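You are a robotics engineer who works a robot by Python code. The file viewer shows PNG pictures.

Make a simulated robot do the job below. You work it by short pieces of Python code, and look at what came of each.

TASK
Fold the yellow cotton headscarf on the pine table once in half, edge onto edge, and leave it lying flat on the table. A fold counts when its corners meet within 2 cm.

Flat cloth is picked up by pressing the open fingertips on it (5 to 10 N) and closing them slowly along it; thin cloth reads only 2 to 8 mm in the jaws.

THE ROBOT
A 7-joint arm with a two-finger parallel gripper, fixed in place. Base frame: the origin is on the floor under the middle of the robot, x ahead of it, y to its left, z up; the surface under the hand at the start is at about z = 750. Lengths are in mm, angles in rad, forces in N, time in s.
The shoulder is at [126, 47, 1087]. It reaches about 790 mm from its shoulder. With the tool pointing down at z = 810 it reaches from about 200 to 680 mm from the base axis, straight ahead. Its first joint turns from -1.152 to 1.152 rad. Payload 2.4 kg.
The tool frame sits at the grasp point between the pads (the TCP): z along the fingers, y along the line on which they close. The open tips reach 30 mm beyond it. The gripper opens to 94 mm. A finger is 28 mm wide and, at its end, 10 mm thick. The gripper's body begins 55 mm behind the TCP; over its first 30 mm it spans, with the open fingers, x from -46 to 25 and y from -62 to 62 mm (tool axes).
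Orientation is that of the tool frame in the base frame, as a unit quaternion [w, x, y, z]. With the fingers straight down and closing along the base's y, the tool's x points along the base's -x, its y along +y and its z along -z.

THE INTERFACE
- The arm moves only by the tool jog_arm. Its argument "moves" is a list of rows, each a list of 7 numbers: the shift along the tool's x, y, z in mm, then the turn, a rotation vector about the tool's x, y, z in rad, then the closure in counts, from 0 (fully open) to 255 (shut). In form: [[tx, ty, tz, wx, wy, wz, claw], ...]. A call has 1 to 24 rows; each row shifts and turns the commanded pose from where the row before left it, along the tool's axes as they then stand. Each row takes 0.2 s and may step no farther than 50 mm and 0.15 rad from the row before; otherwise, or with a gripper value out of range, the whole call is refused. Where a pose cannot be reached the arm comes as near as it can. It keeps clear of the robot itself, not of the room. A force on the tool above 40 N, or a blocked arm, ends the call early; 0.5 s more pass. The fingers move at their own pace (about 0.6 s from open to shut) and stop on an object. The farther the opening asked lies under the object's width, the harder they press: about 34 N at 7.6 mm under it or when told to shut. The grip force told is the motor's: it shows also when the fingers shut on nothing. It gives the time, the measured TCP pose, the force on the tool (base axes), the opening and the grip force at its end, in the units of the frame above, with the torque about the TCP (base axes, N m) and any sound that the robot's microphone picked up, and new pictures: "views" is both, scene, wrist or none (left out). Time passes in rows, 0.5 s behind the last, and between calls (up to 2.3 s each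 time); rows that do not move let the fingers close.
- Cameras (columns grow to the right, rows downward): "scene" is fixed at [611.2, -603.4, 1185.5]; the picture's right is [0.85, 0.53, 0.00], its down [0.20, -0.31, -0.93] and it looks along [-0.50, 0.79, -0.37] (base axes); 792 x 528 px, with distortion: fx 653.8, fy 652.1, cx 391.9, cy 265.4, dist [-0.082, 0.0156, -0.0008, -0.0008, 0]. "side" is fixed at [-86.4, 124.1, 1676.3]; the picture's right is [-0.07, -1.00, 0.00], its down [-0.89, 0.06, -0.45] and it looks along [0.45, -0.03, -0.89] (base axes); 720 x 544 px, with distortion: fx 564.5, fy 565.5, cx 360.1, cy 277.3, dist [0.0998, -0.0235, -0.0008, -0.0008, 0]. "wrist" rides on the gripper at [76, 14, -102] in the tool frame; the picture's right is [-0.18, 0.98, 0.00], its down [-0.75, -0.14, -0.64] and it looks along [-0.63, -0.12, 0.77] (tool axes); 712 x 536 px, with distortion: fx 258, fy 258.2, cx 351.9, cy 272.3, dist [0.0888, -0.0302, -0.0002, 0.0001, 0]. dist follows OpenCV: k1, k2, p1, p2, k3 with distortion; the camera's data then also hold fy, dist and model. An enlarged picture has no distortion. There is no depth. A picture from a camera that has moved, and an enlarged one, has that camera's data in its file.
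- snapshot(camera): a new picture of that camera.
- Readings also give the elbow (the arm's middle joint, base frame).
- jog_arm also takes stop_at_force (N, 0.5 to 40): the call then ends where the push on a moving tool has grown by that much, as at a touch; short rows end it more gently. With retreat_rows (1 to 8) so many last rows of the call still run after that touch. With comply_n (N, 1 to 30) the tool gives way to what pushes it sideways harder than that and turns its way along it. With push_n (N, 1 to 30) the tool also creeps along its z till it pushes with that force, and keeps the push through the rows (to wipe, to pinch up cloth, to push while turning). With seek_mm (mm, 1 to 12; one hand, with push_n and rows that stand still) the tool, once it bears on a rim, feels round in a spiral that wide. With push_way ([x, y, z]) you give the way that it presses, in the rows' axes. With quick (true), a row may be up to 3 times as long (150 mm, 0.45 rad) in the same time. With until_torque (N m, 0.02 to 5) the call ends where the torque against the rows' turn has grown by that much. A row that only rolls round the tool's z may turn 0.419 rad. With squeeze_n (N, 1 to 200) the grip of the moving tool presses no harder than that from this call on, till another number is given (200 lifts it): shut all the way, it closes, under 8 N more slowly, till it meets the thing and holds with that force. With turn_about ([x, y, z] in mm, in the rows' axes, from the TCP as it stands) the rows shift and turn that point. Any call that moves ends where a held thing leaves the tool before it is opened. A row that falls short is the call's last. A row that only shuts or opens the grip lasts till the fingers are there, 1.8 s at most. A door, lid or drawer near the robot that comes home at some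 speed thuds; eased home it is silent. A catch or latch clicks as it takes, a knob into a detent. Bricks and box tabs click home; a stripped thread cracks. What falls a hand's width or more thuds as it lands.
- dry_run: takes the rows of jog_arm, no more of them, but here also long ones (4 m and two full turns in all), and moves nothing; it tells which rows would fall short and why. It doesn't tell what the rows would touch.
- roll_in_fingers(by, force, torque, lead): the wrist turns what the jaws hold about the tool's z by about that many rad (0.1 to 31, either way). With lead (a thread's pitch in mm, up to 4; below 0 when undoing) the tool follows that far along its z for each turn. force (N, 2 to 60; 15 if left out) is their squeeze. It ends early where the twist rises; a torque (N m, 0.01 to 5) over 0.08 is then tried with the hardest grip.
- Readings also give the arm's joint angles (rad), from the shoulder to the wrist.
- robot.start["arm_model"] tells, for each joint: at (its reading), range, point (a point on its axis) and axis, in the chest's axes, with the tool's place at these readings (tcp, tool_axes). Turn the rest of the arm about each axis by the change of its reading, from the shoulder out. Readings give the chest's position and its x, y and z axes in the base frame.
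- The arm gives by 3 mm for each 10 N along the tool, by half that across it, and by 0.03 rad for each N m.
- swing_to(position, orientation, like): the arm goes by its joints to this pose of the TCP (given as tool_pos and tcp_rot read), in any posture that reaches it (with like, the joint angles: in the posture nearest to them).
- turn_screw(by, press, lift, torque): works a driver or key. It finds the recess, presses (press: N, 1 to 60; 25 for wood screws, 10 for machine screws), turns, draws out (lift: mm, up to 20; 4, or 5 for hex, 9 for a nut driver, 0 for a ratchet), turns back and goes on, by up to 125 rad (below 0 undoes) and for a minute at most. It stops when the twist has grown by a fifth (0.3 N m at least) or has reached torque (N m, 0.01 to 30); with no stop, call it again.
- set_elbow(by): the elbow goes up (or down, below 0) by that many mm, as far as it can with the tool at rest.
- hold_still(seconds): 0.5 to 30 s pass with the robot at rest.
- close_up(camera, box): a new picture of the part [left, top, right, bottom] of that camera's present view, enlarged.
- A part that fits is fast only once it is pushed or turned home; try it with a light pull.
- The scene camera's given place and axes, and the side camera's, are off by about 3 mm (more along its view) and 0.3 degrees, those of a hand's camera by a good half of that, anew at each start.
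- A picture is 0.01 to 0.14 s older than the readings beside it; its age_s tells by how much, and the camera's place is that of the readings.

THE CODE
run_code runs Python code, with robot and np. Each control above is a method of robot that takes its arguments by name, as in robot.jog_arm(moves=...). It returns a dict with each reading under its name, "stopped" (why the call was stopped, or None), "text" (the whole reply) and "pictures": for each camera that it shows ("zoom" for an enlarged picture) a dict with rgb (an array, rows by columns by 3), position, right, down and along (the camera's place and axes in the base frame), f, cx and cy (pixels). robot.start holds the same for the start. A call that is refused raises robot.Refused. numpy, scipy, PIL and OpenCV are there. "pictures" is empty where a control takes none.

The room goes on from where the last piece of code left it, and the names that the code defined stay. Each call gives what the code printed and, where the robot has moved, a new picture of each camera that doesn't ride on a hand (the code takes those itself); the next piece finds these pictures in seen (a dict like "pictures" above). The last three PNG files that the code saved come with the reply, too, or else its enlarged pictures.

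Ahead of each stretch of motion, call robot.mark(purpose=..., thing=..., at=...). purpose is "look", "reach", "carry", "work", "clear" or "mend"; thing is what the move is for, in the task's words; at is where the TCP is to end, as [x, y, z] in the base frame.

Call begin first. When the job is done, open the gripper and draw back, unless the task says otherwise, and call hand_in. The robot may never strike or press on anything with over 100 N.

Request:
begin()

```text
The code runs in /workdir/runs/start0.
time: 0.0
tool_pos: [233.1, 293.6, 994.8]
tcp_rot: [0.0, 0.0, 1.0, 0.0]
ft_force: [-0.3, 1.0, -0.5]
wrist_torque: [-0.01, 0.01, 0.02]
grip_width: 94.1
grip_force: 0.1
joint angles: [-0.358, -0.803, 0.229, 2.295, 0.0, 0.618, 1.161]
elbow: [163.2, 129.7, 1395.3]
chest position: [-0.2, 0.6, 1120.1]
chest axes: [[1.0, 0.0002, 0.0], [-0.0002, 1.0, 0.0], [0.0, 0.0, 1.0]]
at 0 s; pictures: scene, side
```

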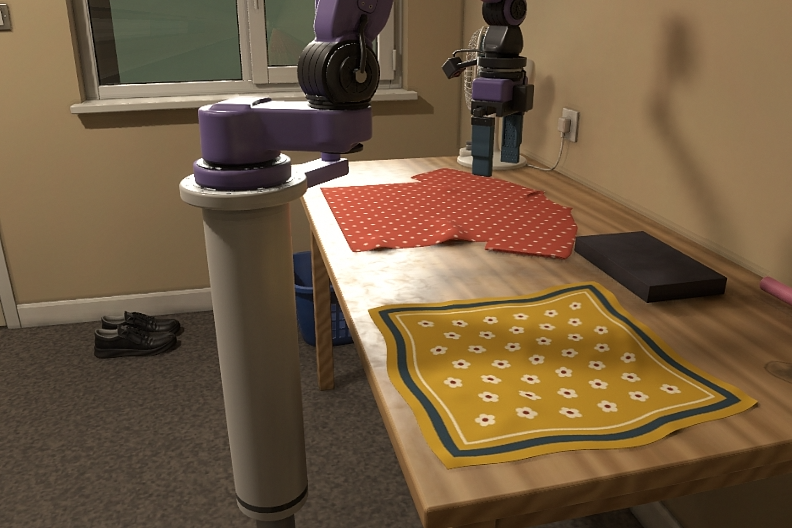

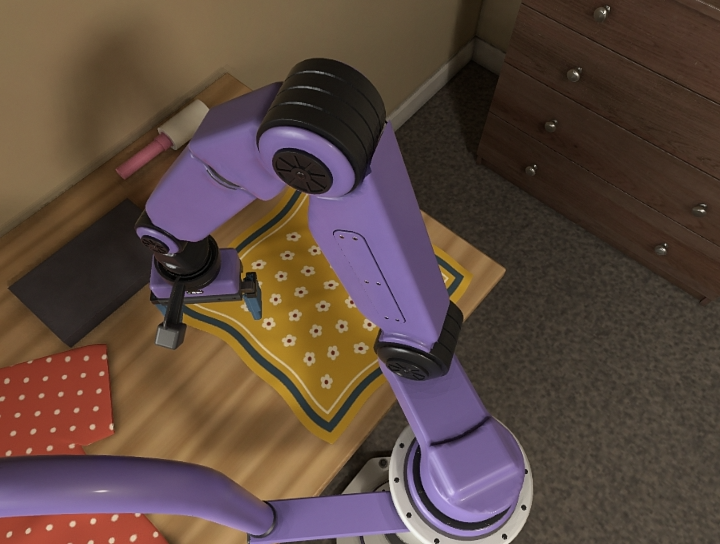

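```python
import json
print(robot.start.keys())
for k,v in robot.start.items():
    if k not in('pictures','text'): print(k,v)
for c,p in robot.start['pictures'].items():
    print(c,{k:(v if k!='rgb' else v.shape) for k,v in p.items()})
w=robot.snapshot(camera='wrist')
print(w['text'])
from PIL import Image
for c,p in w['pictures'].items():
    print(c,{k:(v if k!='rgb' else v.shape) for k,v in p.items()})
    Image.fromarray(p['rgb']).save('w0.png')
z=robot.close_up(camera='scene',box=[350,250,792,528])
print(z['text'])
Image.fromarray(z['pictures']['zoom']['rgb']).save('z0.png')
print({k:(v if k!='rgb' else v.shape) for k,v in z['pictures']['zoom'].items()})
```

```text
dict_keys(['stopped', 'text', 'time', 'tool_pos', 'tcp_rot', 'ft_force', 'wrist_torque', 'grip_width', 'grip_force', 'joint angles', 'elbow', 'chest position', 'chest axes', 'pictures', 'arm_model'])
stopped None
time 0.0
tool_pos [233.1, 293.6, 994.8]
tcp_rot [0.0, 0.0, 1.0, 0.0]
ft_force [-0.3, 1.0, -0.5]
wrist_torque [-0.01, 0.01, 0.02]
grip_width 94.1
grip_force 0.1
joint angles [-0.358, -0.803, 0.229, 2.295, 0.0, 0.618, 1.161]
elbow [163.2, 129.7, 1395.3]
chest position [-0.2, 0.6, 1120.1]
chest axes [[1.0, 0.0002, 0.0], [-0.0002, 1.0, 0.0], [0.0, 0.0, 1.0]]
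arm_model {'at': [-0.35744, -0.80303, 0.22899, 2.29528, -0.00017, 0.61697, 1.16029], 'range': [[-1.11701, 1.11701], [-2.25147, 2.25147], [-1.46608, 2.05949], [0.03491, 2.56563], [-2.86234, 2.86234], [-2.00713, 2.00713], [-3.00197, 3.00197]], 'point': [[0.0, 0.0, -113.0], [125.5, 46.9, -33.0], [125.5, 46.9, 0.0], [162.2, 131.2, 277.6], [190.7, 196.7, 222.8], [232.9, 293.7, 73.7], [232.9, 293.7, 10.7]], 'axis': [[0.0, 0.0, -1.0], [0.0, 0.0, -1.0], [-0.917, 0.3989, 0.0], [-0.917, 0.3989, 0.0], [0.2308, 0.5307, -0.8155], [-0.9171, 0.3987, -0.0001], [0.0001, 0.0001, -1.0]], 'slides': [False, False, False, False, False, False, False], 'tcp': [232.9, 293.7, -124.3], 'tool_axes': [[-1.0, -0.0004, -0.0001], [-0.0004, 1.0, 0.0001], [0.0001, 0.0001, -1.0]]}
scene {'position': array([ 611.2, -603.4, 1185.5]), 'right': array([0.8461, 0.5331, 0.    ]), 'down': array([ 0.1972, -0.313 , -0.9291]), 'along': array([-0.4953,  0.7861, -0.3699]), 'f': 653.8, 'cx': 391.9, 'cy': 265.4, 'fy': 652.1, 'dist': array([-0.082 ,  0.0156, -0.0008, -0.0008,  0.    ]), 'model': 'radial', 'age_s': 0.072, 'rgb': (528, 792, 3)}
wrist {'position': array([ 155.7,  307.6, 1098.9]), 'right': array([1.842e-01, 9.829e-01, 2.000e-04]), 'down': array([ 0.753 , -0.1412,  0.6427]), 'along': array([ 0.6318, -0.1182, -0.7661]), 'f': 258.0, 'cx': 351.9, 'cy': 272.3, 'fy': 258.2, 'dist': array([ 0.0888, -0.0302, -0.0002,  0.0001,  0.    ]), 'model': 'radial', 'age_s': 0.047, 'rgb': (536, 712, 3)}
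side {'position': array([ -86.4,  124.1, 1676.3]), 'right': array([-0.0719, -0.9974,  0.    ]), 'down': array([-0.8897,  0.0642, -0.452 ]), 'along': array([ 0.4508, -0.0325, -0.892 ]), 'f': 564.5, 'cx': 360.1, 'cy': 277.3, 'fy': 565.5, 'dist': array([ 0.0998, -0.0235, -0.0008, -0.0008,  0.    ]), 'model': 'radial', 'age_s': 0.038, 'rgb': (544, 720, 3)}
taken
wrist {'position': array([ 155.7,  307.6, 1098.9]), 'right': array([1.842e-01, 9.829e-01, 2.000e-04]), 'down': array([ 0.753 , -0.1412,  0.6427]), 'along': array([ 0.6318, -0.1182, -0.7661]), 'f': 258.0, 'cx': 351.9, 'cy': 272.3, 'fy': 258.2, 'dist': array([ 0.0888, -0.0302, -0.0002,  0.0001,  0.    ]), 'model': 'radial', 'age_s': 0.047, 'rgb': (536, 712, 3)}
1.72 times; it has an f, cx and cy of its own
{'position': array([ 611.2, -603.4, 1185.5]), 'right': array([0.8461, 0.5331, 0.    ]), 'down': array([ 0.1972, -0.313 , -0.9291]), 'along': array([-0.4953,  0.7861, -0.3699]), 'f': 1122.0, 'cx': 72.7, 'cy': 45.9, 'age_s': 0.072, 'rgb': (524, 792, 3)}
at 0 s; pictures: w0.png, z0.png
```

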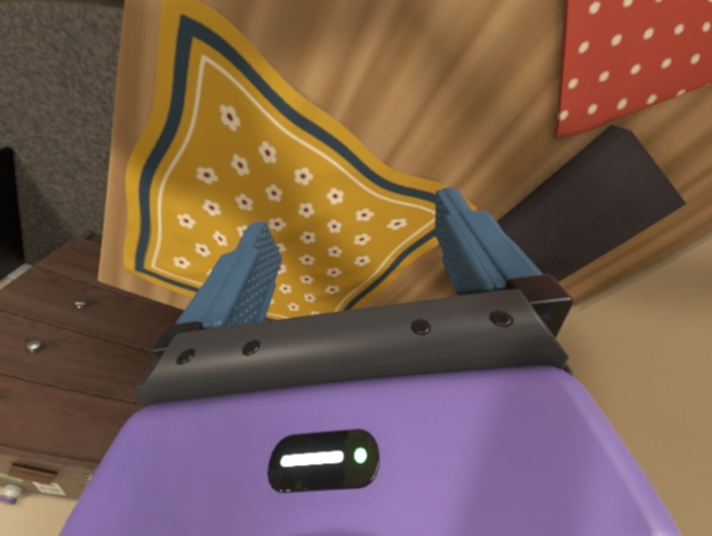

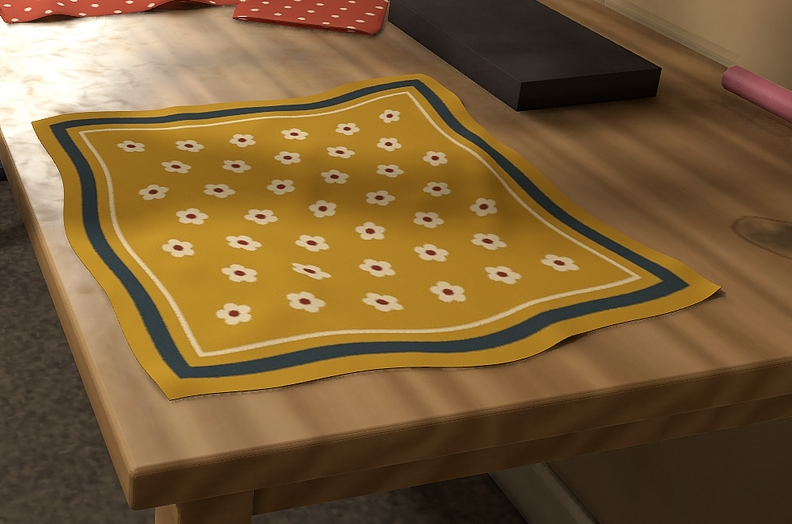

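```python
import cv2
from PIL import Image, ImageDraw
from scipy.spatial.transform import Rotation as Rot
def KD(p):
    K=np.array([[p['f'],0,p['cx']],[0,p.get('fy',p['f']),p['cy']],[0,0,1.]])
    return K,np.array(p.get('dist',np.zeros(5)),float)
def RM(p): return np.array([p['right'],p['down'],p['along']],float)
def ray(p,uv):
    K,D=KD(p)
    n=cv2.undistortPointsIter(np.array([[uv]],float),K,D,None,None,(3,100,1e-10))[0,0]
    d=RM(p).T@np.array([n[0],n[1],1]); return np.array(p['position'],float),d/np.linalg.norm(d)
def bp(p,uv,z=750):
    o,d=ray(p,uv); return o+d*(z-o[2])/d[2]
def proj(p,P):
    K,D=KD(p); P=np.asarray(P,float).reshape(-1,3)
    c=(P-p['position'])@RM(p).T
    x=c[:,0]/c[:,2];y=c[:,1]/c[:,2];r2=x*x+y*y
    k=1+D[0]*r2+D[1]*r2*r2+D[4]*r2**3
    xd=x*k+2*D[2]*x*y+D[3]*(r2+2*x*x); yd=y*k+D[2]*(r2+2*y*y)+2*D[3]*x*y
    uv=np.stack([K[0,0]*xd+K[0,2],K[1,1]*yd+K[1,2]],1)
    uv[(c[:,2]<=1)|(r2>3.2)]=-1e4
    return uv
def tri(*obs):
    A=np.zeros((3,3));b=np.zeros(3)
    rs=[ray(p,uv) for p,uv in obs]
    for o,d in rs:
        M=np.eye(3)-np.outer(d,d);A+=M;b+=M@o
    P=np.linalg.solve(A,b)
    return P,[round(float(np.linalg.norm(np.cross(P-o,d))),1) for o,d in rs]
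def top(p,z=750,x0=0,x1=750,y0=-350,y1=400,s=1.2,grid=True):
    # up = +x, left = +y
    H=int((x1-x0)*s);W=int((y1-y0)*s)
    X=x1-(np.arange(H)+.5)/s;Y=y1-(np.arange(W)+.5)/s
    XX,YY=np.meshgrid(X,Y,indexing='ij')
    uv=proj(p,np.stack([XX,YY,np.full_like(XX,z)],-1)).reshape(H,W,2).astype(np.float32)
    im=cv2.remap(p['rgb'],uv[...,0],uv[...,1],cv2.INTER_CUBIC)
    if grid:
        ov=im.copy()
        for x in range(int(np.ceil(x0/50)*50),x1,50):
            r=int((x1-x)*s);cv2.line(ov,(0,r),(W,r),(0,255,255),1);cv2.putText(im,str(x),(2,r-2),0,.4,(255,255,255),1)
        for y in range(int(np.ceil(y0/50)*50),y1,50):
            c=int((y1-y)*s);cv2.line(ov,(c,0),(c,H),(0,255,255),1);cv2.putText(im,str(y),(c+2,12),0,.4,(255,255,255),1)
        im=cv2.addWeighted(im,.78,ov,.22,0)
    return im
def save(im,n): Image.fromarray(im).save(n)
S0=robot.start['pictures']
save(top(S0['scene']),'t_scene.png');save(top(S0['side']),'t_side.png');save(top(S0['wrist']),'t_wrist.png')
Z=z['pictures']['zoom']
for n,uv in dict(A=(31,122),B=(423,73),C=(721,288),D=(170,400)).items(): print(n,bp(Z,uv))
print(tri((Z,(31,122)),(S0['side'],(332,444))))
print(tri((Z,(170,400)),(S0['side'],(472,277))))
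print(tri((Z,(133,476)),(S0['side'],(505,269))))
```

```text
A [ 94.7655615  146.10386019 750.        ]
B [359.92189032 445.53112407 750.        ]
C [638.78926502 180.43357696 750.        ]
D [ 374.97604487 -121.64739951  750.        ]
(array([ 89.3498632 , 155.70499809, 744.9525698 ]), [1.0, 1.0])
(array([ 371.19521696, -115.54095454,  743.9179071 ]), [0.7, 0.7])
(array([ 383.07715714, -179.6022921 ,  742.73360146]), [0.1, 0.1])
at 0 s; pictures: t_scene.png, t_side.png, t_wrist.png
```

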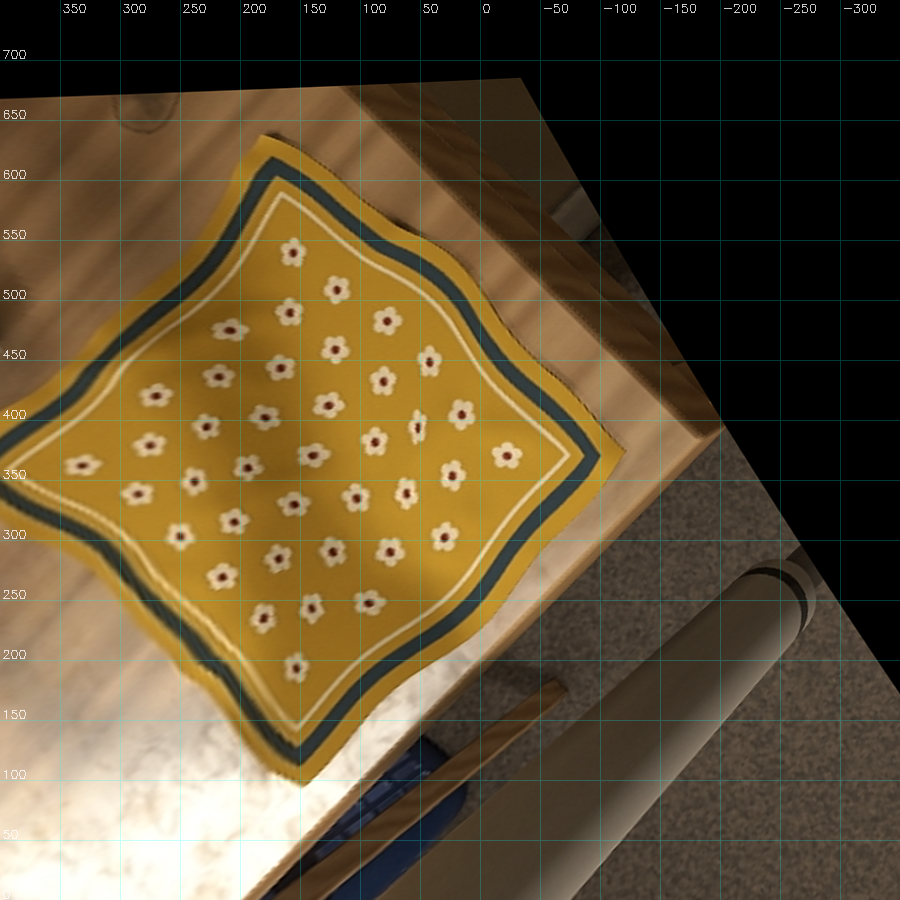

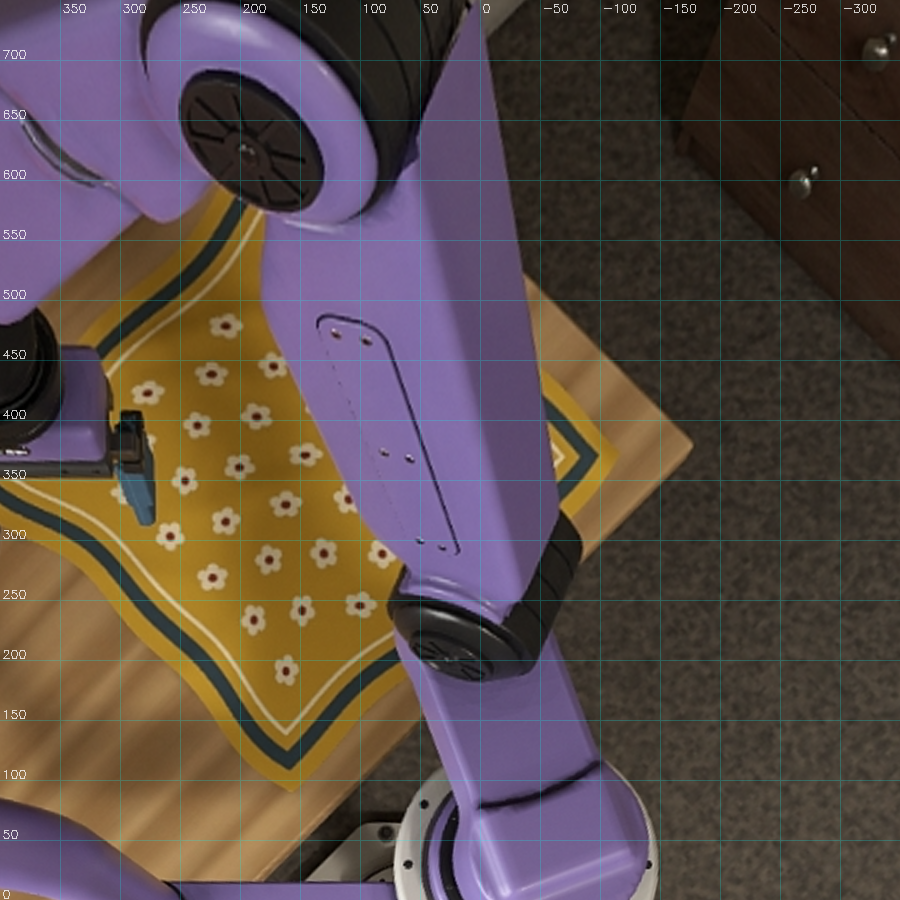

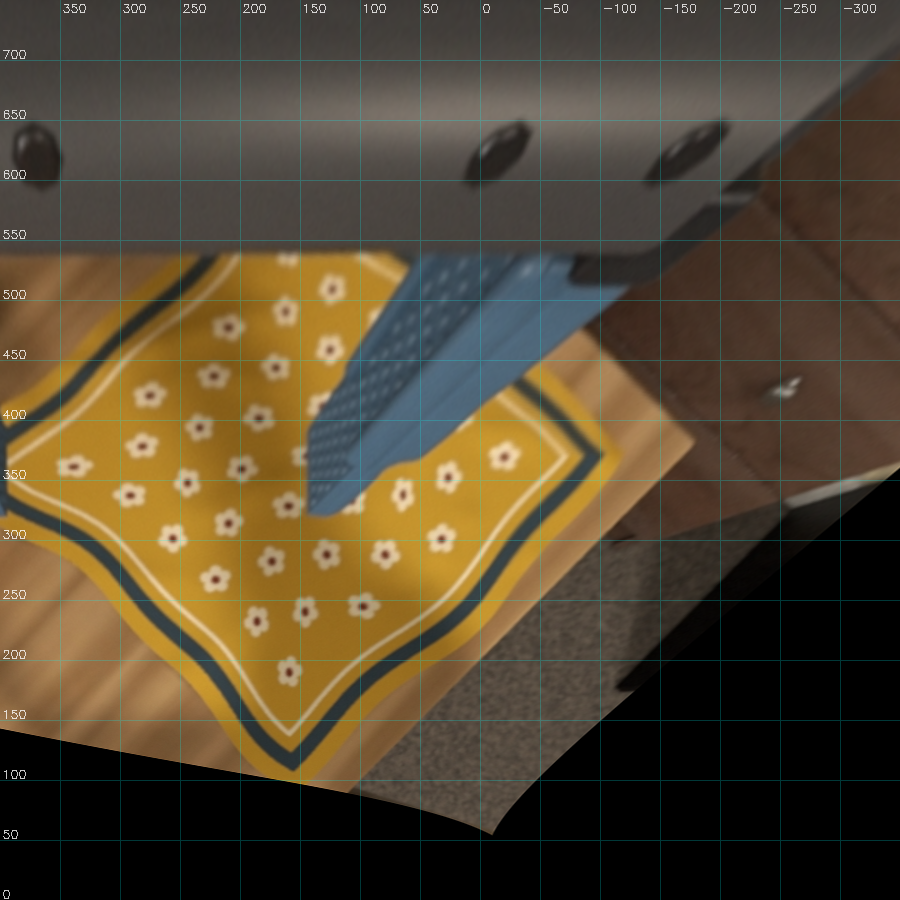

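```python
def zoom(cam,box,name=None):
    p=robot.close_up(camera=cam,box=list(map(int,box)))['pictures']['zoom']
    if name: save(p['rgb'],name)
    return p
z1=zoom('scene',[560,350,770,490],'z1.png')
z2=zoom('scene',[400,360,610,500],'z2.png')
z3=zoom('scene',[355,250,625,430],'z3.png')
```

```text
at 0 s; pictures: z1.png, z2.png, z3.png
```

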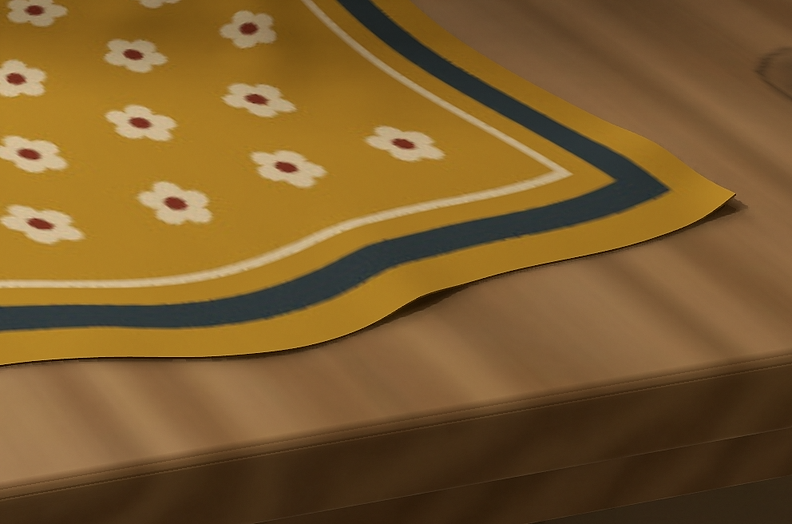

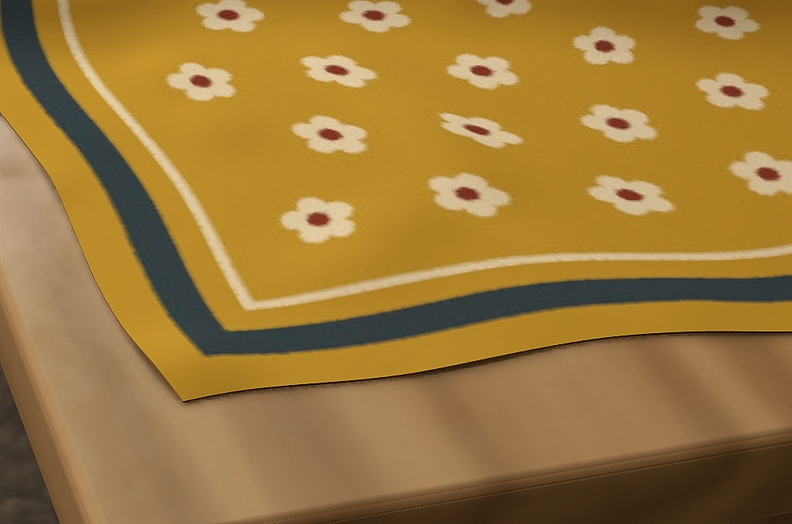

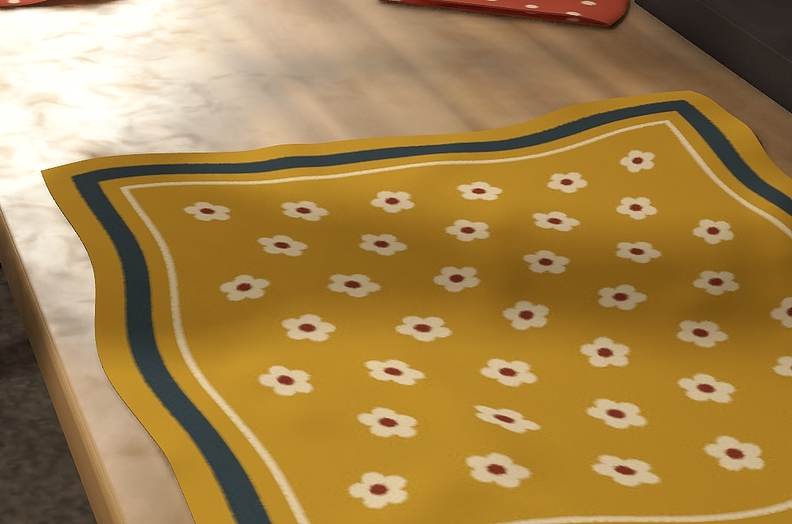

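```python
from scipy import ndimage as ndi
def reds(p,minA=3):
    im=p['rgb'].astype(float);r,g,b=im[...,0],im[...,1],im[...,2]
    m=(g<0.56*r)&(r>70)&(b<0.5*r)
    L,n=ndi.label(m);out=[]
    for i in range(1,n+1):
        yy,xx=np.nonzero(L==i)
        if minA<=len(xx)<400: out.append((xx.mean(),yy.mean()))
    return out
zs=zoom('side',[180,170,480,450],'zs.png')
zc=zoom('scene',[390,280,720,460])
fs=[(uv,bp(zs,uv,748)) for uv in reds(zs,6)]
fc=[(uv,bp(zc,uv,748)) for uv in reds(zc,10)]
def inside(P): return abs(P[0]-365)+abs(P[1]-168)<220
fs=[f for f in fs if inside(f[1])];fc=[f for f in fc if inside(f[1])]
print(len(fs),len(fc))
for uv,P in fc:
    j=np.argmin([np.linalg.norm(P-Q) for _,Q in fs])
    if np.linalg.norm(P-fs[j][1])<22:
        T,e=tri((zc,uv),(zs,fs[j][0]));print(P.round(0),T.round(1),e)
save(top(zc,748,50,700,-160,500,1.3),'t1.png')
save(top(S0['scene'],746,50,700,-200,520,1.3),'t2.png')
```

```text
21 39
[302. 253. 748.] [302.1 257.2 746.9] [1.8, 1.8]
[268. 218. 748.] [267.8 221.9 746.8] [1.6, 1.6]
[234. 183. 748.] [233.  187.4 746.6] [1.4, 1.4]
[192. 156. 748.] [190.6 160.6 746. ] [1.3, 1.3]
[348. 241. 748.] [348.5 244.7 747.2] [1.8, 1.8]
[314. 208. 748.] [314.5 210.9 747.3] [1.6, 1.6]
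[419. 274. 748.] [420.6 275.8 748.2] [1.9, 1.9]
[283. 171. 748.] [283.1 174.7 746.6] [1.5, 1.5]
[242. 143. 748.] [241.1 147.2 746.4] [1.4, 1.4]
[394. 231. 748.] [394.5 234.5 747.4] [1.8, 1.8]
[359. 196. 748.] [359.9 199.6 747.3] [1.6, 1.6]
[329. 157. 748.] [329.  160.8 747.1] [1.4, 1.4]
[436. 221. 748.] [436.7 222.  748.4] [1.6, 1.6]
[289. 125. 748.] [288.7 129.  746.6] [1.3, 1.3]
[246.  95. 748.] [245.4  99.  746.4] [1.0, 1.0]
[401. 182. 748.] [401.8 185.1 747.4] [1.6, 1.6]
[474. 211. 748.] [475.6 211.  749.4] [1.7, 1.7]
[370. 142. 748.] [370.2 144.8 747.3] [1.4, 1.4]
[289.  77. 748.] [288.5  80.3 746.8] [1.1, 1.1]
[334. 105. 748.] [333.7 108.7 746.7] [1.3, 1.3]
[443. 169. 748.] [443.8 170.9 748. ] [1.6, 1.6]
at 0 s; pictures: zs.png, t1.png, t2.png
```

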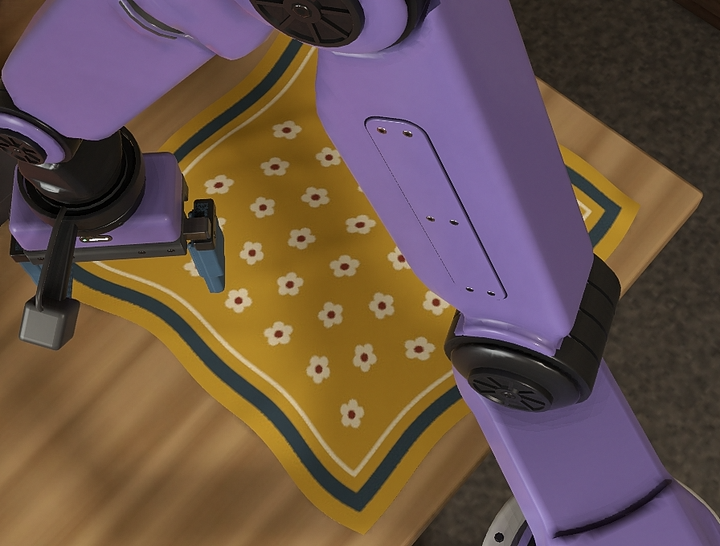

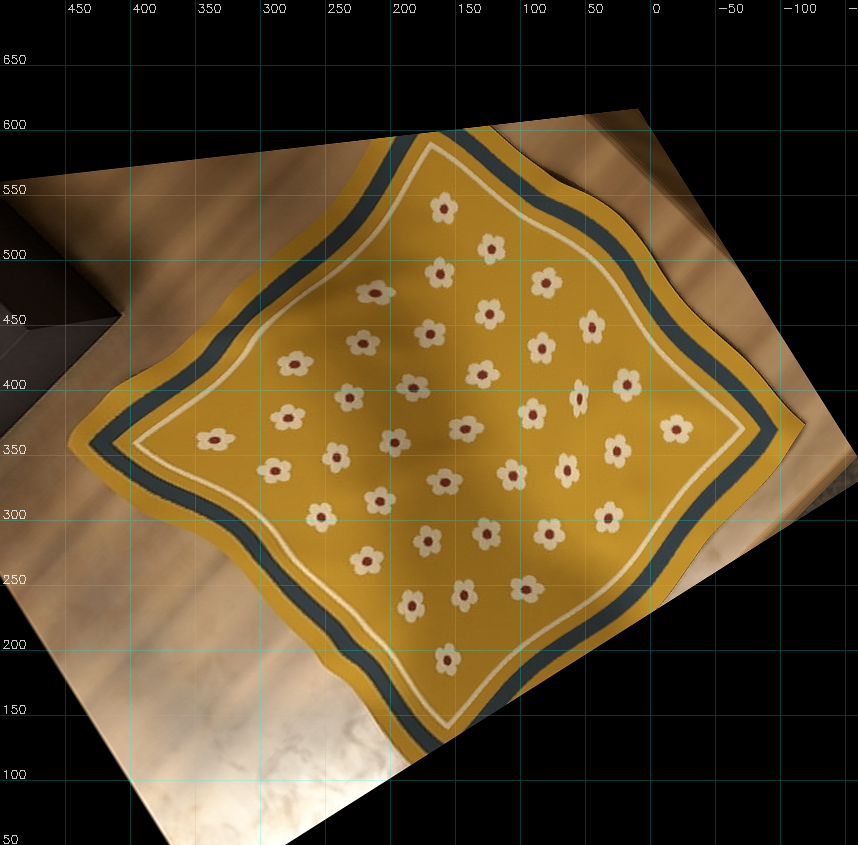

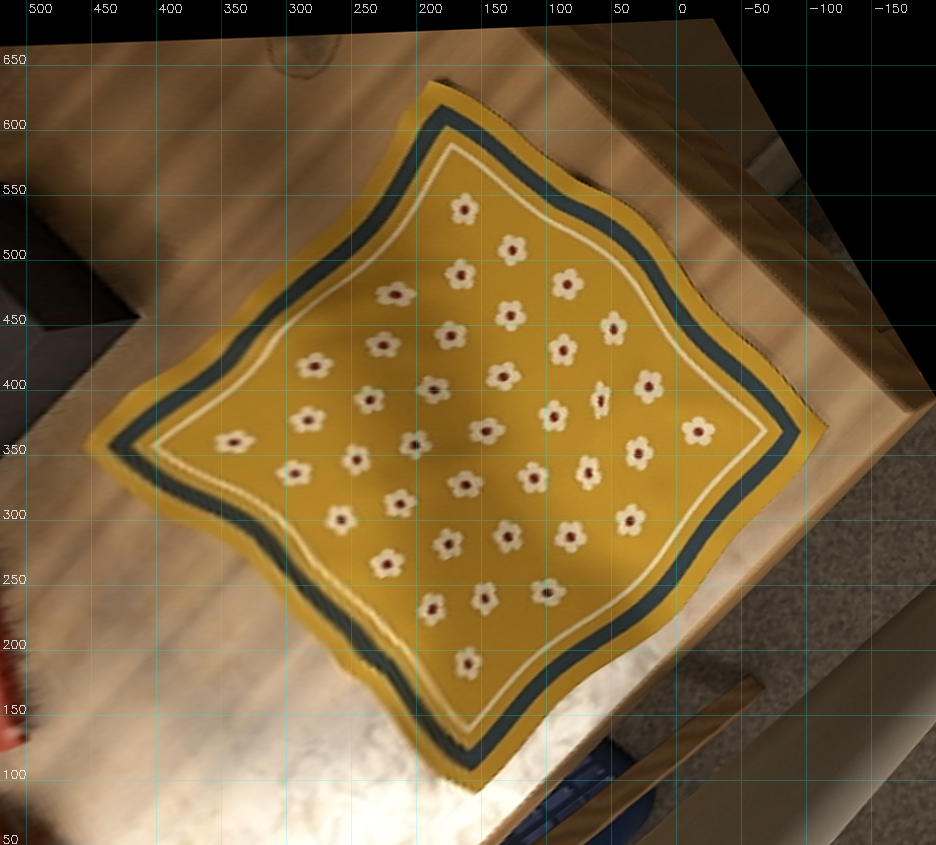

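```python
import time
def make(n=13,L=.395,flip=False):
    g=np.linspace(0,L,n);X=np.array([[u,v,0] for u in g for v in g]);ix=lambda i,j:i*n+j
    T=[]
    for i in range(n-1):
        for j in range(n-1):
            if not flip: T+=[(ix(i,j),ix(i+1,j),ix(i+1,j+1)),(ix(i,j),ix(i+1,j+1),ix(i,j+1))]
            else: T+=[(ix(i,j),ix(i+1,j),ix(i,j+1)),(ix(i+1,j),ix(i+1,j+1),ix(i,j+1))]
    E={}
    for t in T:
        for k in range(3):
            a,b,c=t[k],t[(k+1)%3],t[(k+2)%3];E.setdefault((min(a,b),max(a,b)),[]).append(c)
    cols=[]
    for e in E:
        for c in cols:
            if e[0] not in c[1] and e[1] not in c[1]: c[0].append(e);c[1].update(e);break
        else: cols.append(([e],set(e)))
    Q=np.zeros((n*n,n*n))
    cot=lambda a,b:np.dot(a,b)/np.linalg.norm(np.cross(a,b))
    for (a,b),o in E.items():
        if len(o)==2:
            x0,x1,x2,x3=X[[a,b,o[0],o[1]]];e0,e1,e2,e3,e4=x1-x0,x2-x0,x3-x0,x2-x1,x3-x1
            c01,c02,c03,c04=cot(e0,e1),cot(e0,e2),cot(-e0,e3),cot(-e0,e4)
            K=np.array([c03+c04,c01+c02,-c01-c03,-c02-c04]);A=(L/(n-1))**2
            Q[np.ix_([a,b,o[0],o[1]],[a,b,o[0],o[1]])]+=np.outer(K,K)/A
    return dict(n=n,L=L,X0=X,T=np.array(T),cols=[np.array(c[0]) for c in cols],Q=Q)
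def sim(M,X,idx,path,dur,c=.02,shear=0.,mu=.7,dt=.001,settle=.7):
    n=M['n'];h=M['L']/(n-1);X=X.copy();V=np.zeros_like(X)
    Kb=M['Q']*(c**3*9.81)/h**2
    Ai=np.linalg.inv(np.eye(n*n)+dt*dt*Kb)
    cols=[]
    for e in M['cols']:
        l0=np.linalg.norm(M['X0'][e[:,0]]-M['X0'][e[:,1]],axis=1)
        cols.append((e[:,0],e[:,1],l0,np.where(l0>1.2*h,shear,0)/dt**2))
    P0=X[idx].copy();N=int(dur/dt)
    for s in range(N+int(settle/dt)):
        w=np.ones(n*n);V*=1-3*dt;V[:,2]-=9.81*dt
        Y=Ai@(X+V*dt)
        if s<N: w[idx]=0;Y[idx]=path((s+1)/N,P0)
        for a,b,l0,al in cols:
            d=Y[a]-Y[b];l=np.sqrt((d*d).sum(1));k=((l-l0)/l/(w[a]+w[b]+al+1e-12))[:,None]*d
            Y[a]-=k*w[a,None];Y[b]+=k*w[b,None]
        pen=np.maximum(-Y[:,2],0);Y[:,2]+=pen
        t=Y[:,:2]-X[:,:2];tl=np.sqrt((t*t).sum(1))+1e-12
        Y[:,:2]-=t*np.minimum(1,mu*pen/tl)[:,None]
        V=(Y-X)/dt;X=Y
    return X
def draw(M,X,sz=260,label=''):
    im=np.full((sz,sz,3),235,np.uint8);f=lambda P:np.int32((P[:,:2]+.06)/.52*sz)
    T=M['T'];nrm=np.cross(X[T[:,1]]-X[T[:,0]],X[T[:,2]]-X[T[:,0]]);nrm/=np.linalg.norm(nrm,axis=1)[:,None]
    for k in np.argsort(X[T][:,:,2].mean(1)-.002*M['X0'][T][:,:,0].mean(1)):
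        s=.5+.5*abs(nrm[k,2]);col=(int(230*s),int(190*s),40) if nrm[k,2]>0 else (90,int(150*s),int(240*s))
        cv2.fillPoly(im,[f(X[T[k]])],col);cv2.polylines(im,[f(X[T[k]])],True,(70,70,70),1)
    n=M['n']
    for i,cc in((0,(255,0,0)),(n-1,(0,160,0))): cv2.circle(im,tuple(map(int,f(X[[i]])[0])),4,cc,-1)
    cv2.putText(im,label,(3,14),0,.42,(0,0,0),1);return im
def arc(end,H):
    def p(t,P0):
        s=(1-np.cos(np.pi*t))/2
        return P0+(np.array(end)-P0.mean(0))*s+np.array([0,0,H*np.sin(np.pi*t)])
    return p
def errs(M,X):
    n=M['n'];return [int(1000*np.linalg.norm(X[a,:2]-X[b,:2])) for a,b in((0,n*(n-1)),(n-1,n*n-1))]
M=make();t0=time.time();rows=[]
for c in(.01,.02,.04):
    r=[]
    for H in(.06,.15):
        X=sim(M,M['X0'],[6],arc([.395,.1975,.01],H),2.5,c=c);r.append(draw(M,X,label=f'mid c{c} H{H} {errs(M,X)}'))
    for H in(.06,.15):
        X=sim(M,M['X0'],[0],arc([.395,0,.01],H),2.5,c=c);r.append(draw(M,X,label=f'cor c{c} H{H} {errs(M,X)}'))
    rows.append(np.hstack(r))
save(np.vstack(rows),'sim.png');print(time.time()-t0)
```

```text
16.89989709854126
at 0 s; pictures: sim.png
```

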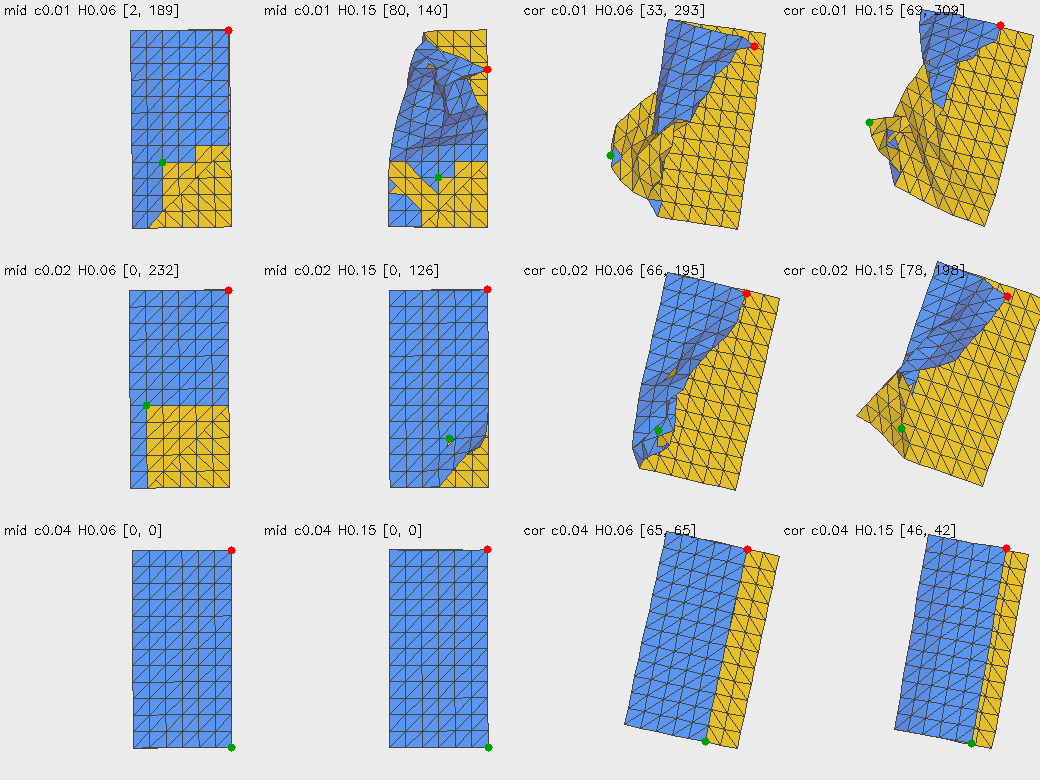

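```python
import os;print(os.cpu_count())
def make(n=13,L=.395,kind='u'):
    g=np.linspace(0,L,n);X=np.array([[u,v,0] for u in g for v in g]);ix=lambda i,j:i*n+j
    T=[]
    for i in range(n-1):
        for j in range(n-1):
            flip={'u':False,'f':True,'a':(i+j)%2==1}[kind]
            if not flip: T+=[(ix(i,j),ix(i+1,j),ix(i+1,j+1)),(ix(i,j),ix(i+1,j+1),ix(i,j+1))]
            else: T+=[(ix(i,j),ix(i+1,j),ix(i,j+1)),(ix(i+1,j),ix(i+1,j+1),ix(i,j+1))]
    E={}
    for t in T:
        for k in range(3):
            a,b,c=t[k],t[(k+1)%3],t[(k+2)%3];E.setdefault((min(a,b),max(a,b)),[]).append(c)
    cols=[]
    for e in E:
        for c in cols:
            if e[0] not in c[1] and e[1] not in c[1]: c[0].append(e);c[1].update(e);break
        else: cols.append(([e],set(e)))
    Q=np.zeros((n*n,n*n))
    cot=lambda a,b:np.dot(a,b)/np.linalg.norm(np.cross(a,b))
    for (a,b),o in E.items():
        if len(o)==2:
            x0,x1,x2,x3=X[[a,b,o[0],o[1]]];e0,e1,e2,e3,e4=x1-x0,x2-x0,x3-x0,x2-x1,x3-x1
            c01,c02,c03,c04=cot(e0,e1),cot(e0,e2),cot(-e0,e3),cot(-e0,e4)
            K=np.array([c03+c04,c01+c02,-c01-c03,-c02-c04]);A=(L/(n-1))**2
            Q[np.ix_([a,b,o[0],o[1]],[a,b,o[0],o[1]])]+=np.outer(K,K)/A
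    return dict(n=n,L=L,X0=X,T=np.array(T),cols=[np.array(c[0]) for c in cols],Q=Q)
def pinchpath(M,H,tilt=.8,tp=.2,extra=0.):
    n=M['n'];h=M['L']/(n-1);j=n//2;idx=[j,n+j,2*n+j];y=M['L']/2
    def p(t,P0):
        if t<tp:
            a=t/tp*1.52;c,s=np.cos(a),np.sin(a)
            return np.array([[2*h-2*h*c,y,0],[2*h-h*c,y,h*s],[2*h,y,0]])
        t=(t-tp)/(1-tp);a=1.52;c,s=np.cos(a),np.sin(a)
        loc=np.array([[-2*h*c,0,0],[-h*c,0,h*s],[0,0,0]])
        k=(1-np.cos(np.pi*t))/2
        return Rot.from_rotvec([0,tilt*k,0]).apply(loc)+[2*h+(M['L']-4*h+extra)*k,y,H*np.sin(np.pi*t)+.008*t]
    return idx,p
t0=time.time();rows=[]
for n,kind,sh in((13,'u',0),(13,'a',0),(13,'a',3e-4),(19,'u',0)):
    M=make(n,kind=kind);r=[]
    for c,H in((.012,.05),(.012,.14),(.02,.05),(.02,.14),(.03,.1)):
        idx,p=pinchpath(M,H)
        X=sim(M,M['X0'],idx,p,3.2,c=c,shear=sh);r.append(draw(M,X,label=f'{n}{kind}{sh} c{c} H{H} {errs(M,X)}'))
    rows.append(np.hstack(r))
save(np.vstack(rows),'sim.png');print(time.time()-t0)
```

```text
2
61.8592164516449
at 0 s; pictures: sim.png
```

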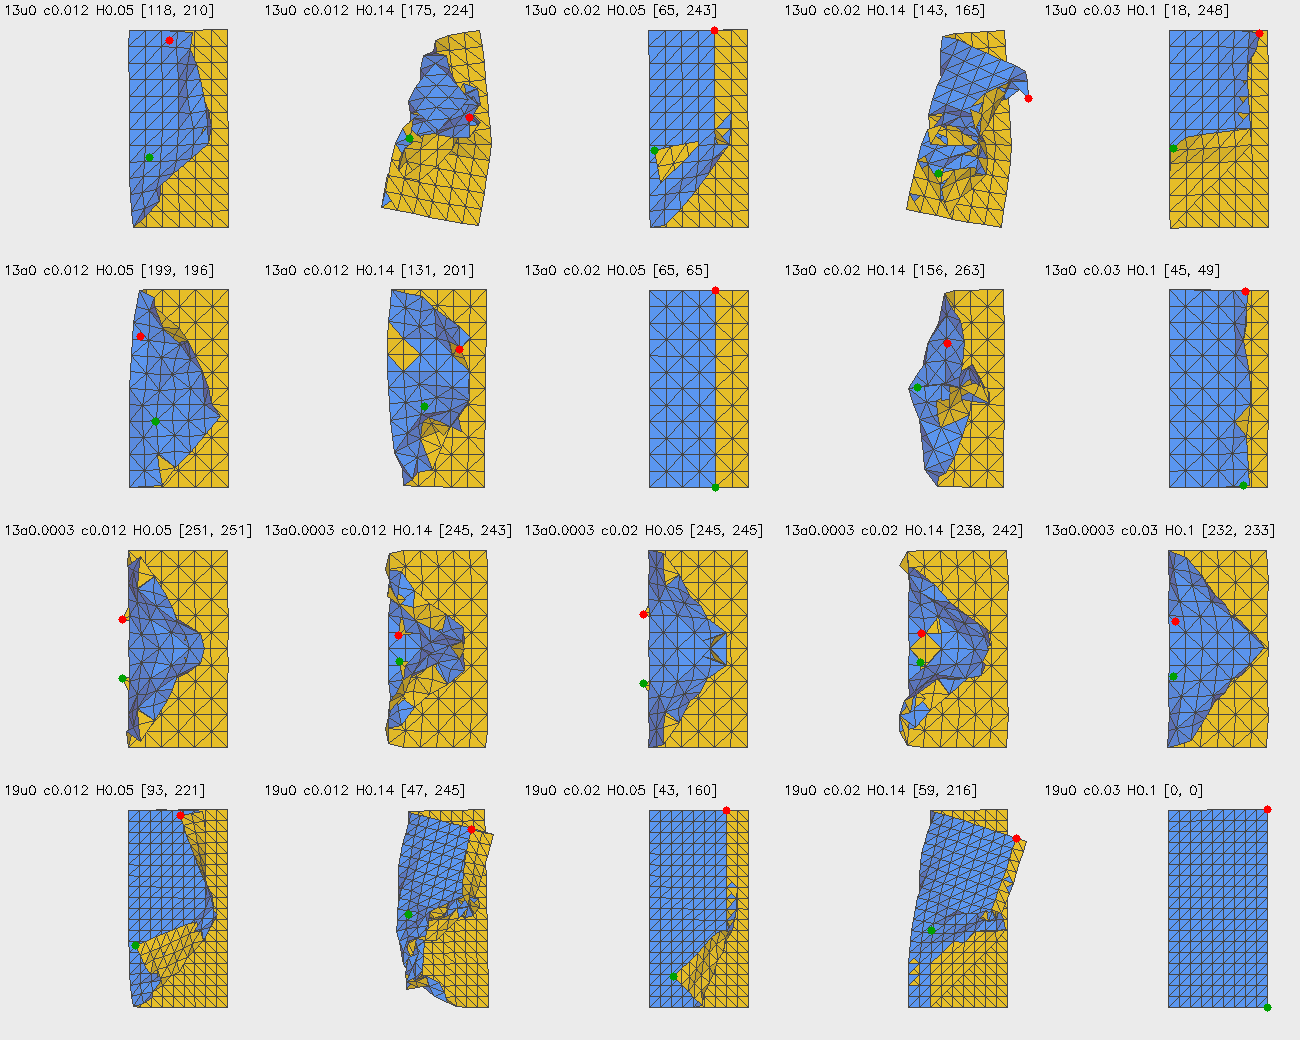

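```python
O=np.array([222.,305.]);U=np.array([.7225,-.6914]);Vv=np.array([.6914,.7225])
def uvw(P): P=np.asarray(P,float);return np.array([(P[:2]-O)@U,(P[:2]-O)@Vv])
def W(u,v,z): return np.array([*(O+u*U+v*Vv),z])
def topuv(p,z=747,u0=-60,u1=460,v0=-260,v1=260,s=1.6,grid=True):
    H=int((v1-v0)*s);Wd=int((u1-u0)*s)
    vv,uu=np.meshgrid(v1-(np.arange(H)+.5)/s,u0+(np.arange(Wd)+.5)/s,indexing='ij')
    P=np.concatenate([O+uu[...,None]*U+vv[...,None]*Vv,np.full(uu.shape+(1,),z)],-1)
    uv=proj(p,P).reshape(H,Wd,2).astype(np.float32)
    im=cv2.remap(p['rgb'],uv[...,0],uv[...,1],cv2.INTER_CUBIC)
    if grid:
        ov=im.copy();st=50 if s<3 else 10
        for u in range(int(np.ceil(u0/st)*st),u1,st):
            c=int((u-u0)*s);cv2.line(ov,(c,0),(c,H),(0,255,255),1);cv2.putText(im,str(u),(c+2,12),0,.38,(255,255,255),1)
        for v in range(int(np.ceil(v0/st)*st),v1,st):
            r=int((v1-v)*s);cv2.line(ov,(0,r),(Wd,r),(0,255,255),1);cv2.putText(im,str(v),(2,r-2),0,.38,(255,255,255),1)
        im=cv2.addWeighted(im,.8,ov,.2,0)
    return im
save(topuv(Z),'t1.png');save(topuv(zs),'t2.png')
zw=zoom('wrist',[100,0,520,330])
save(topuv(zw),'t3.png')
F=np.array([uvw(bp(zc,uv,747)) for uv,_ in fc])
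F=F[np.lexsort((F[:,1],np.round((F[:,0]-70)/50)))]
print(F.round(0).tolist())
```

```text
[[80.0, -128.0], [91.0, -79.0], [92.0, -30.0], [92.0, 19.0], [93.0, 69.0], [78.0, 119.0], [124.0, -103.0], [135.0, -54.0], [132.0, -6.0], [134.0, 42.0], [130.0, 90.0], [161.0, -134.0], [171.0, -83.0], [177.0, -32.0], [173.0, 17.0], [174.0, 66.0], [163.0, 115.0], [244.0, -142.0], [204.0, -118.0], [217.0, -66.0], [218.0, -15.0], [213.0, 36.0], [211.0, 88.0], [286.0, -111.0], [249.0, -94.0], [262.0, -45.0], [257.0, 5.0], [295.0, 33.0], [252.0, 55.0], [291.0, 82.0], [245.0, 108.0], [330.0, -133.0], [329.0, -81.0], [296.0, -62.0], [342.0, -31.0], [303.0, -15.0], [342.0, 18.0], [332.0, 66.0], [329.0, 115.0]]
at 0 s; pictures: t1.png, t2.png, t3.png
```

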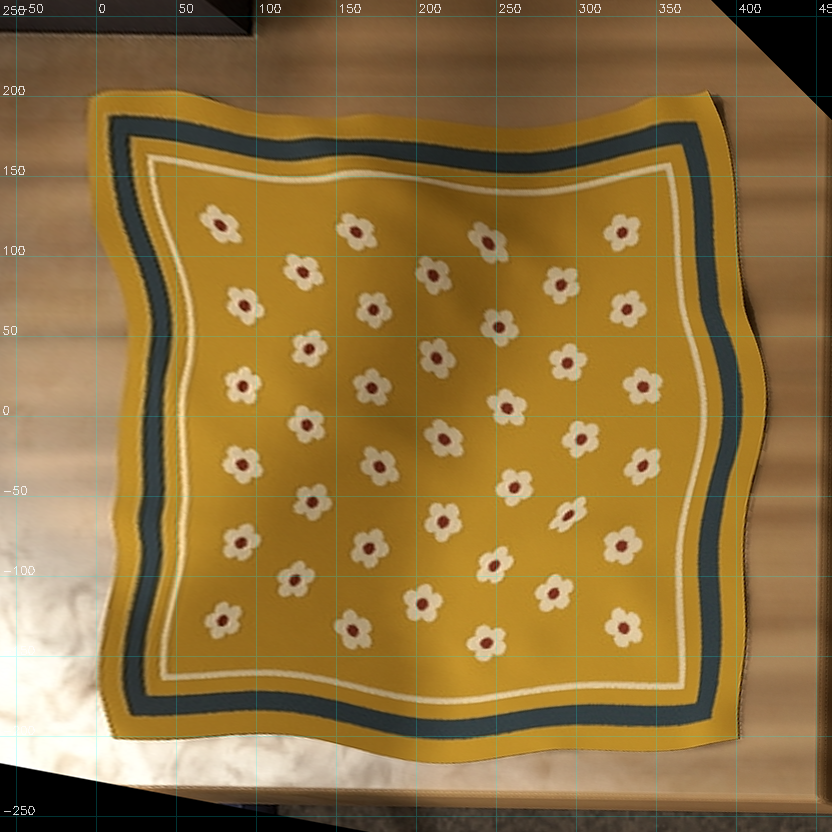

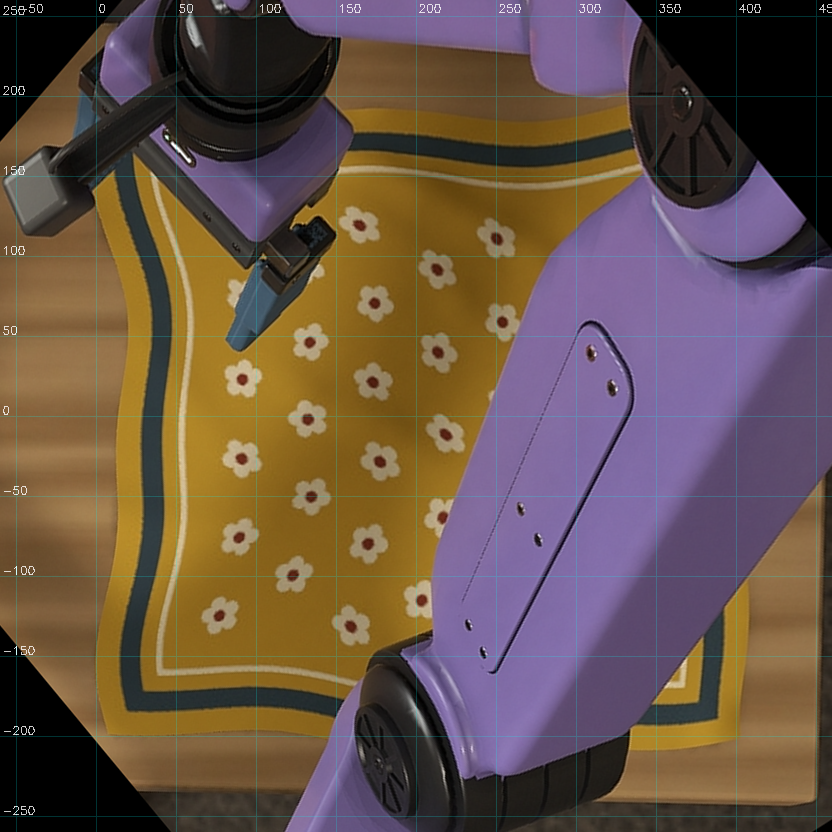

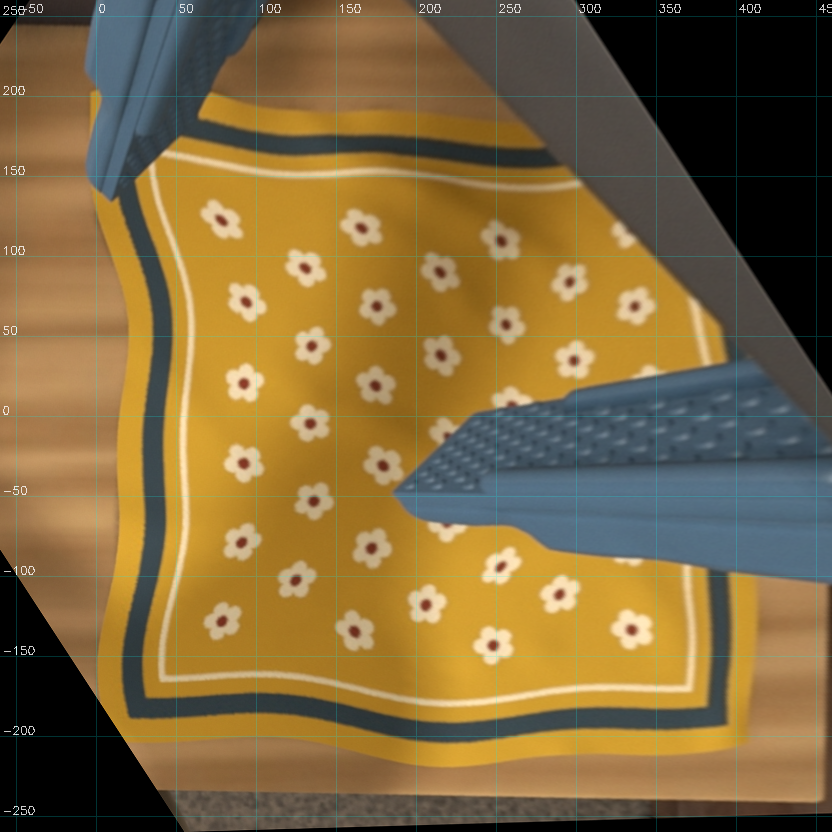

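```python
import shutil;print([ (c,shutil.which(c)) for c in('gcc','cc','clang','tcc')])
def mv(end,H):
    def p(t,P0):
        s=(1-np.cos(np.pi*t))/2
        return P0+(np.array(end)-P0.mean(0))*s+np.array([0,0,H*np.sin(np.pi*t)])
    return p
t0=time.time();rows=[]
n=17;M=make(n,L=.4,kind='a')
for c,sh in((.012,1e-3),(.02,3e-4),(.03,3e-4)):
    r=[];kw=dict(c=c,shear=sh,settle=.4)
    X=sim(M,M['X0'],[8],mv([.4,.2,.005],.08),2.,**kw);r.append(draw(M,X,label=f'mid c{c} {errs(M,X)}'))
    X=sim(M,X,[0],mv([.4,0,.005],.08),1.6,**kw);r.append(draw(M,X,label=f'+A {errs(M,X)}'))
    X=sim(M,X,[n-1],mv([.4,.4,.005],.08),1.6,**kw);r.append(draw(M,X,label=f'+D {errs(M,X)}'))
    X=sim(M,M['X0'],[0],mv([.4,0,.005],.08),2.,**kw);r.append(draw(M,X,label=f'A {errs(M,X)}'))
    X=sim(M,X,[n-1],mv([.4,.4,.005],.08),2.,**kw);r.append(draw(M,X,label=f'+D {errs(M,X)}'))
    rows.append(np.hstack(r))
save(np.vstack(rows),'sim.png');print(time.time()-t0)
```

```text
[('gcc', None), ('cc', None), ('clang', None), ('tcc', None)]
35.25128626823425
at 0 s; pictures: sim.png
```

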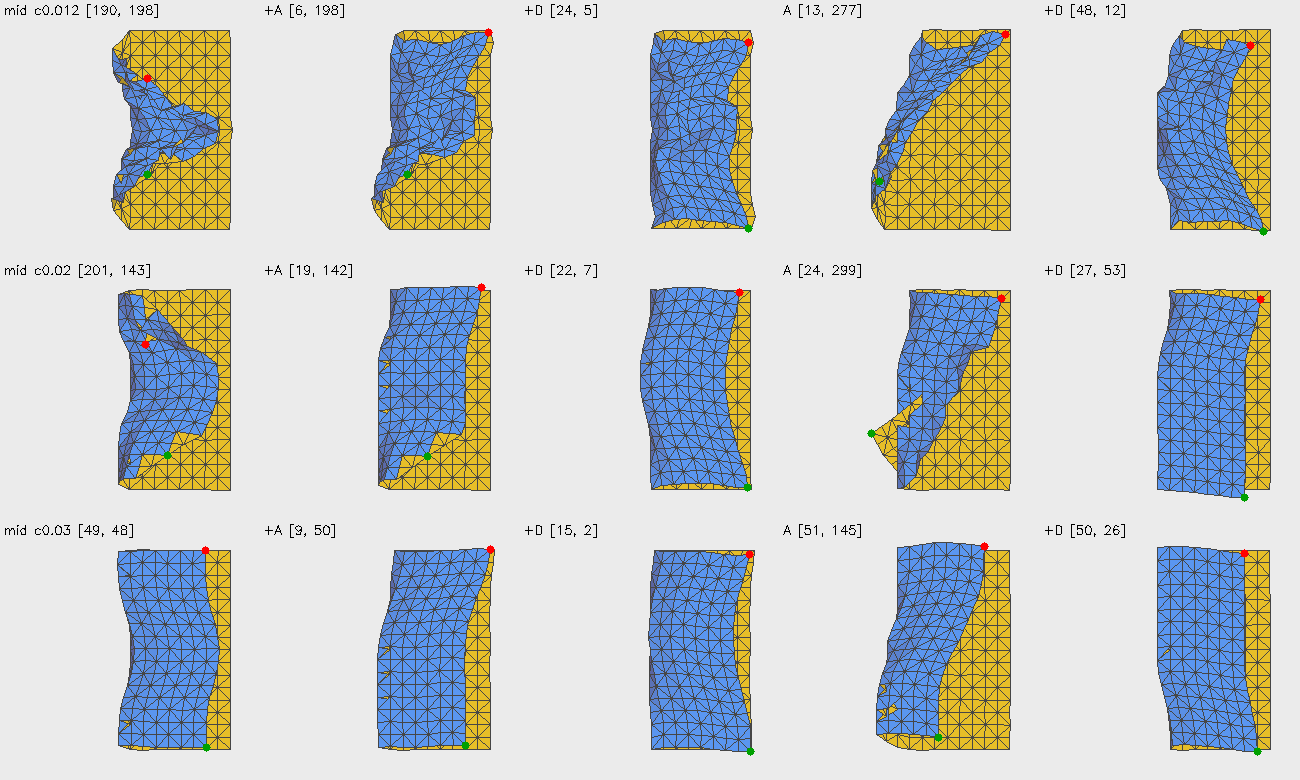

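```python
z1=zoom('scene',[310,150,590,290],'z1.png')
z2=zoom('scene',[640,370,772,458],'z2.png')
z3=zoom('scene',[520,260,652,348],'z3.png')
```

```text
at 0 s; pictures: z1.png, z2.png, z3.png
```

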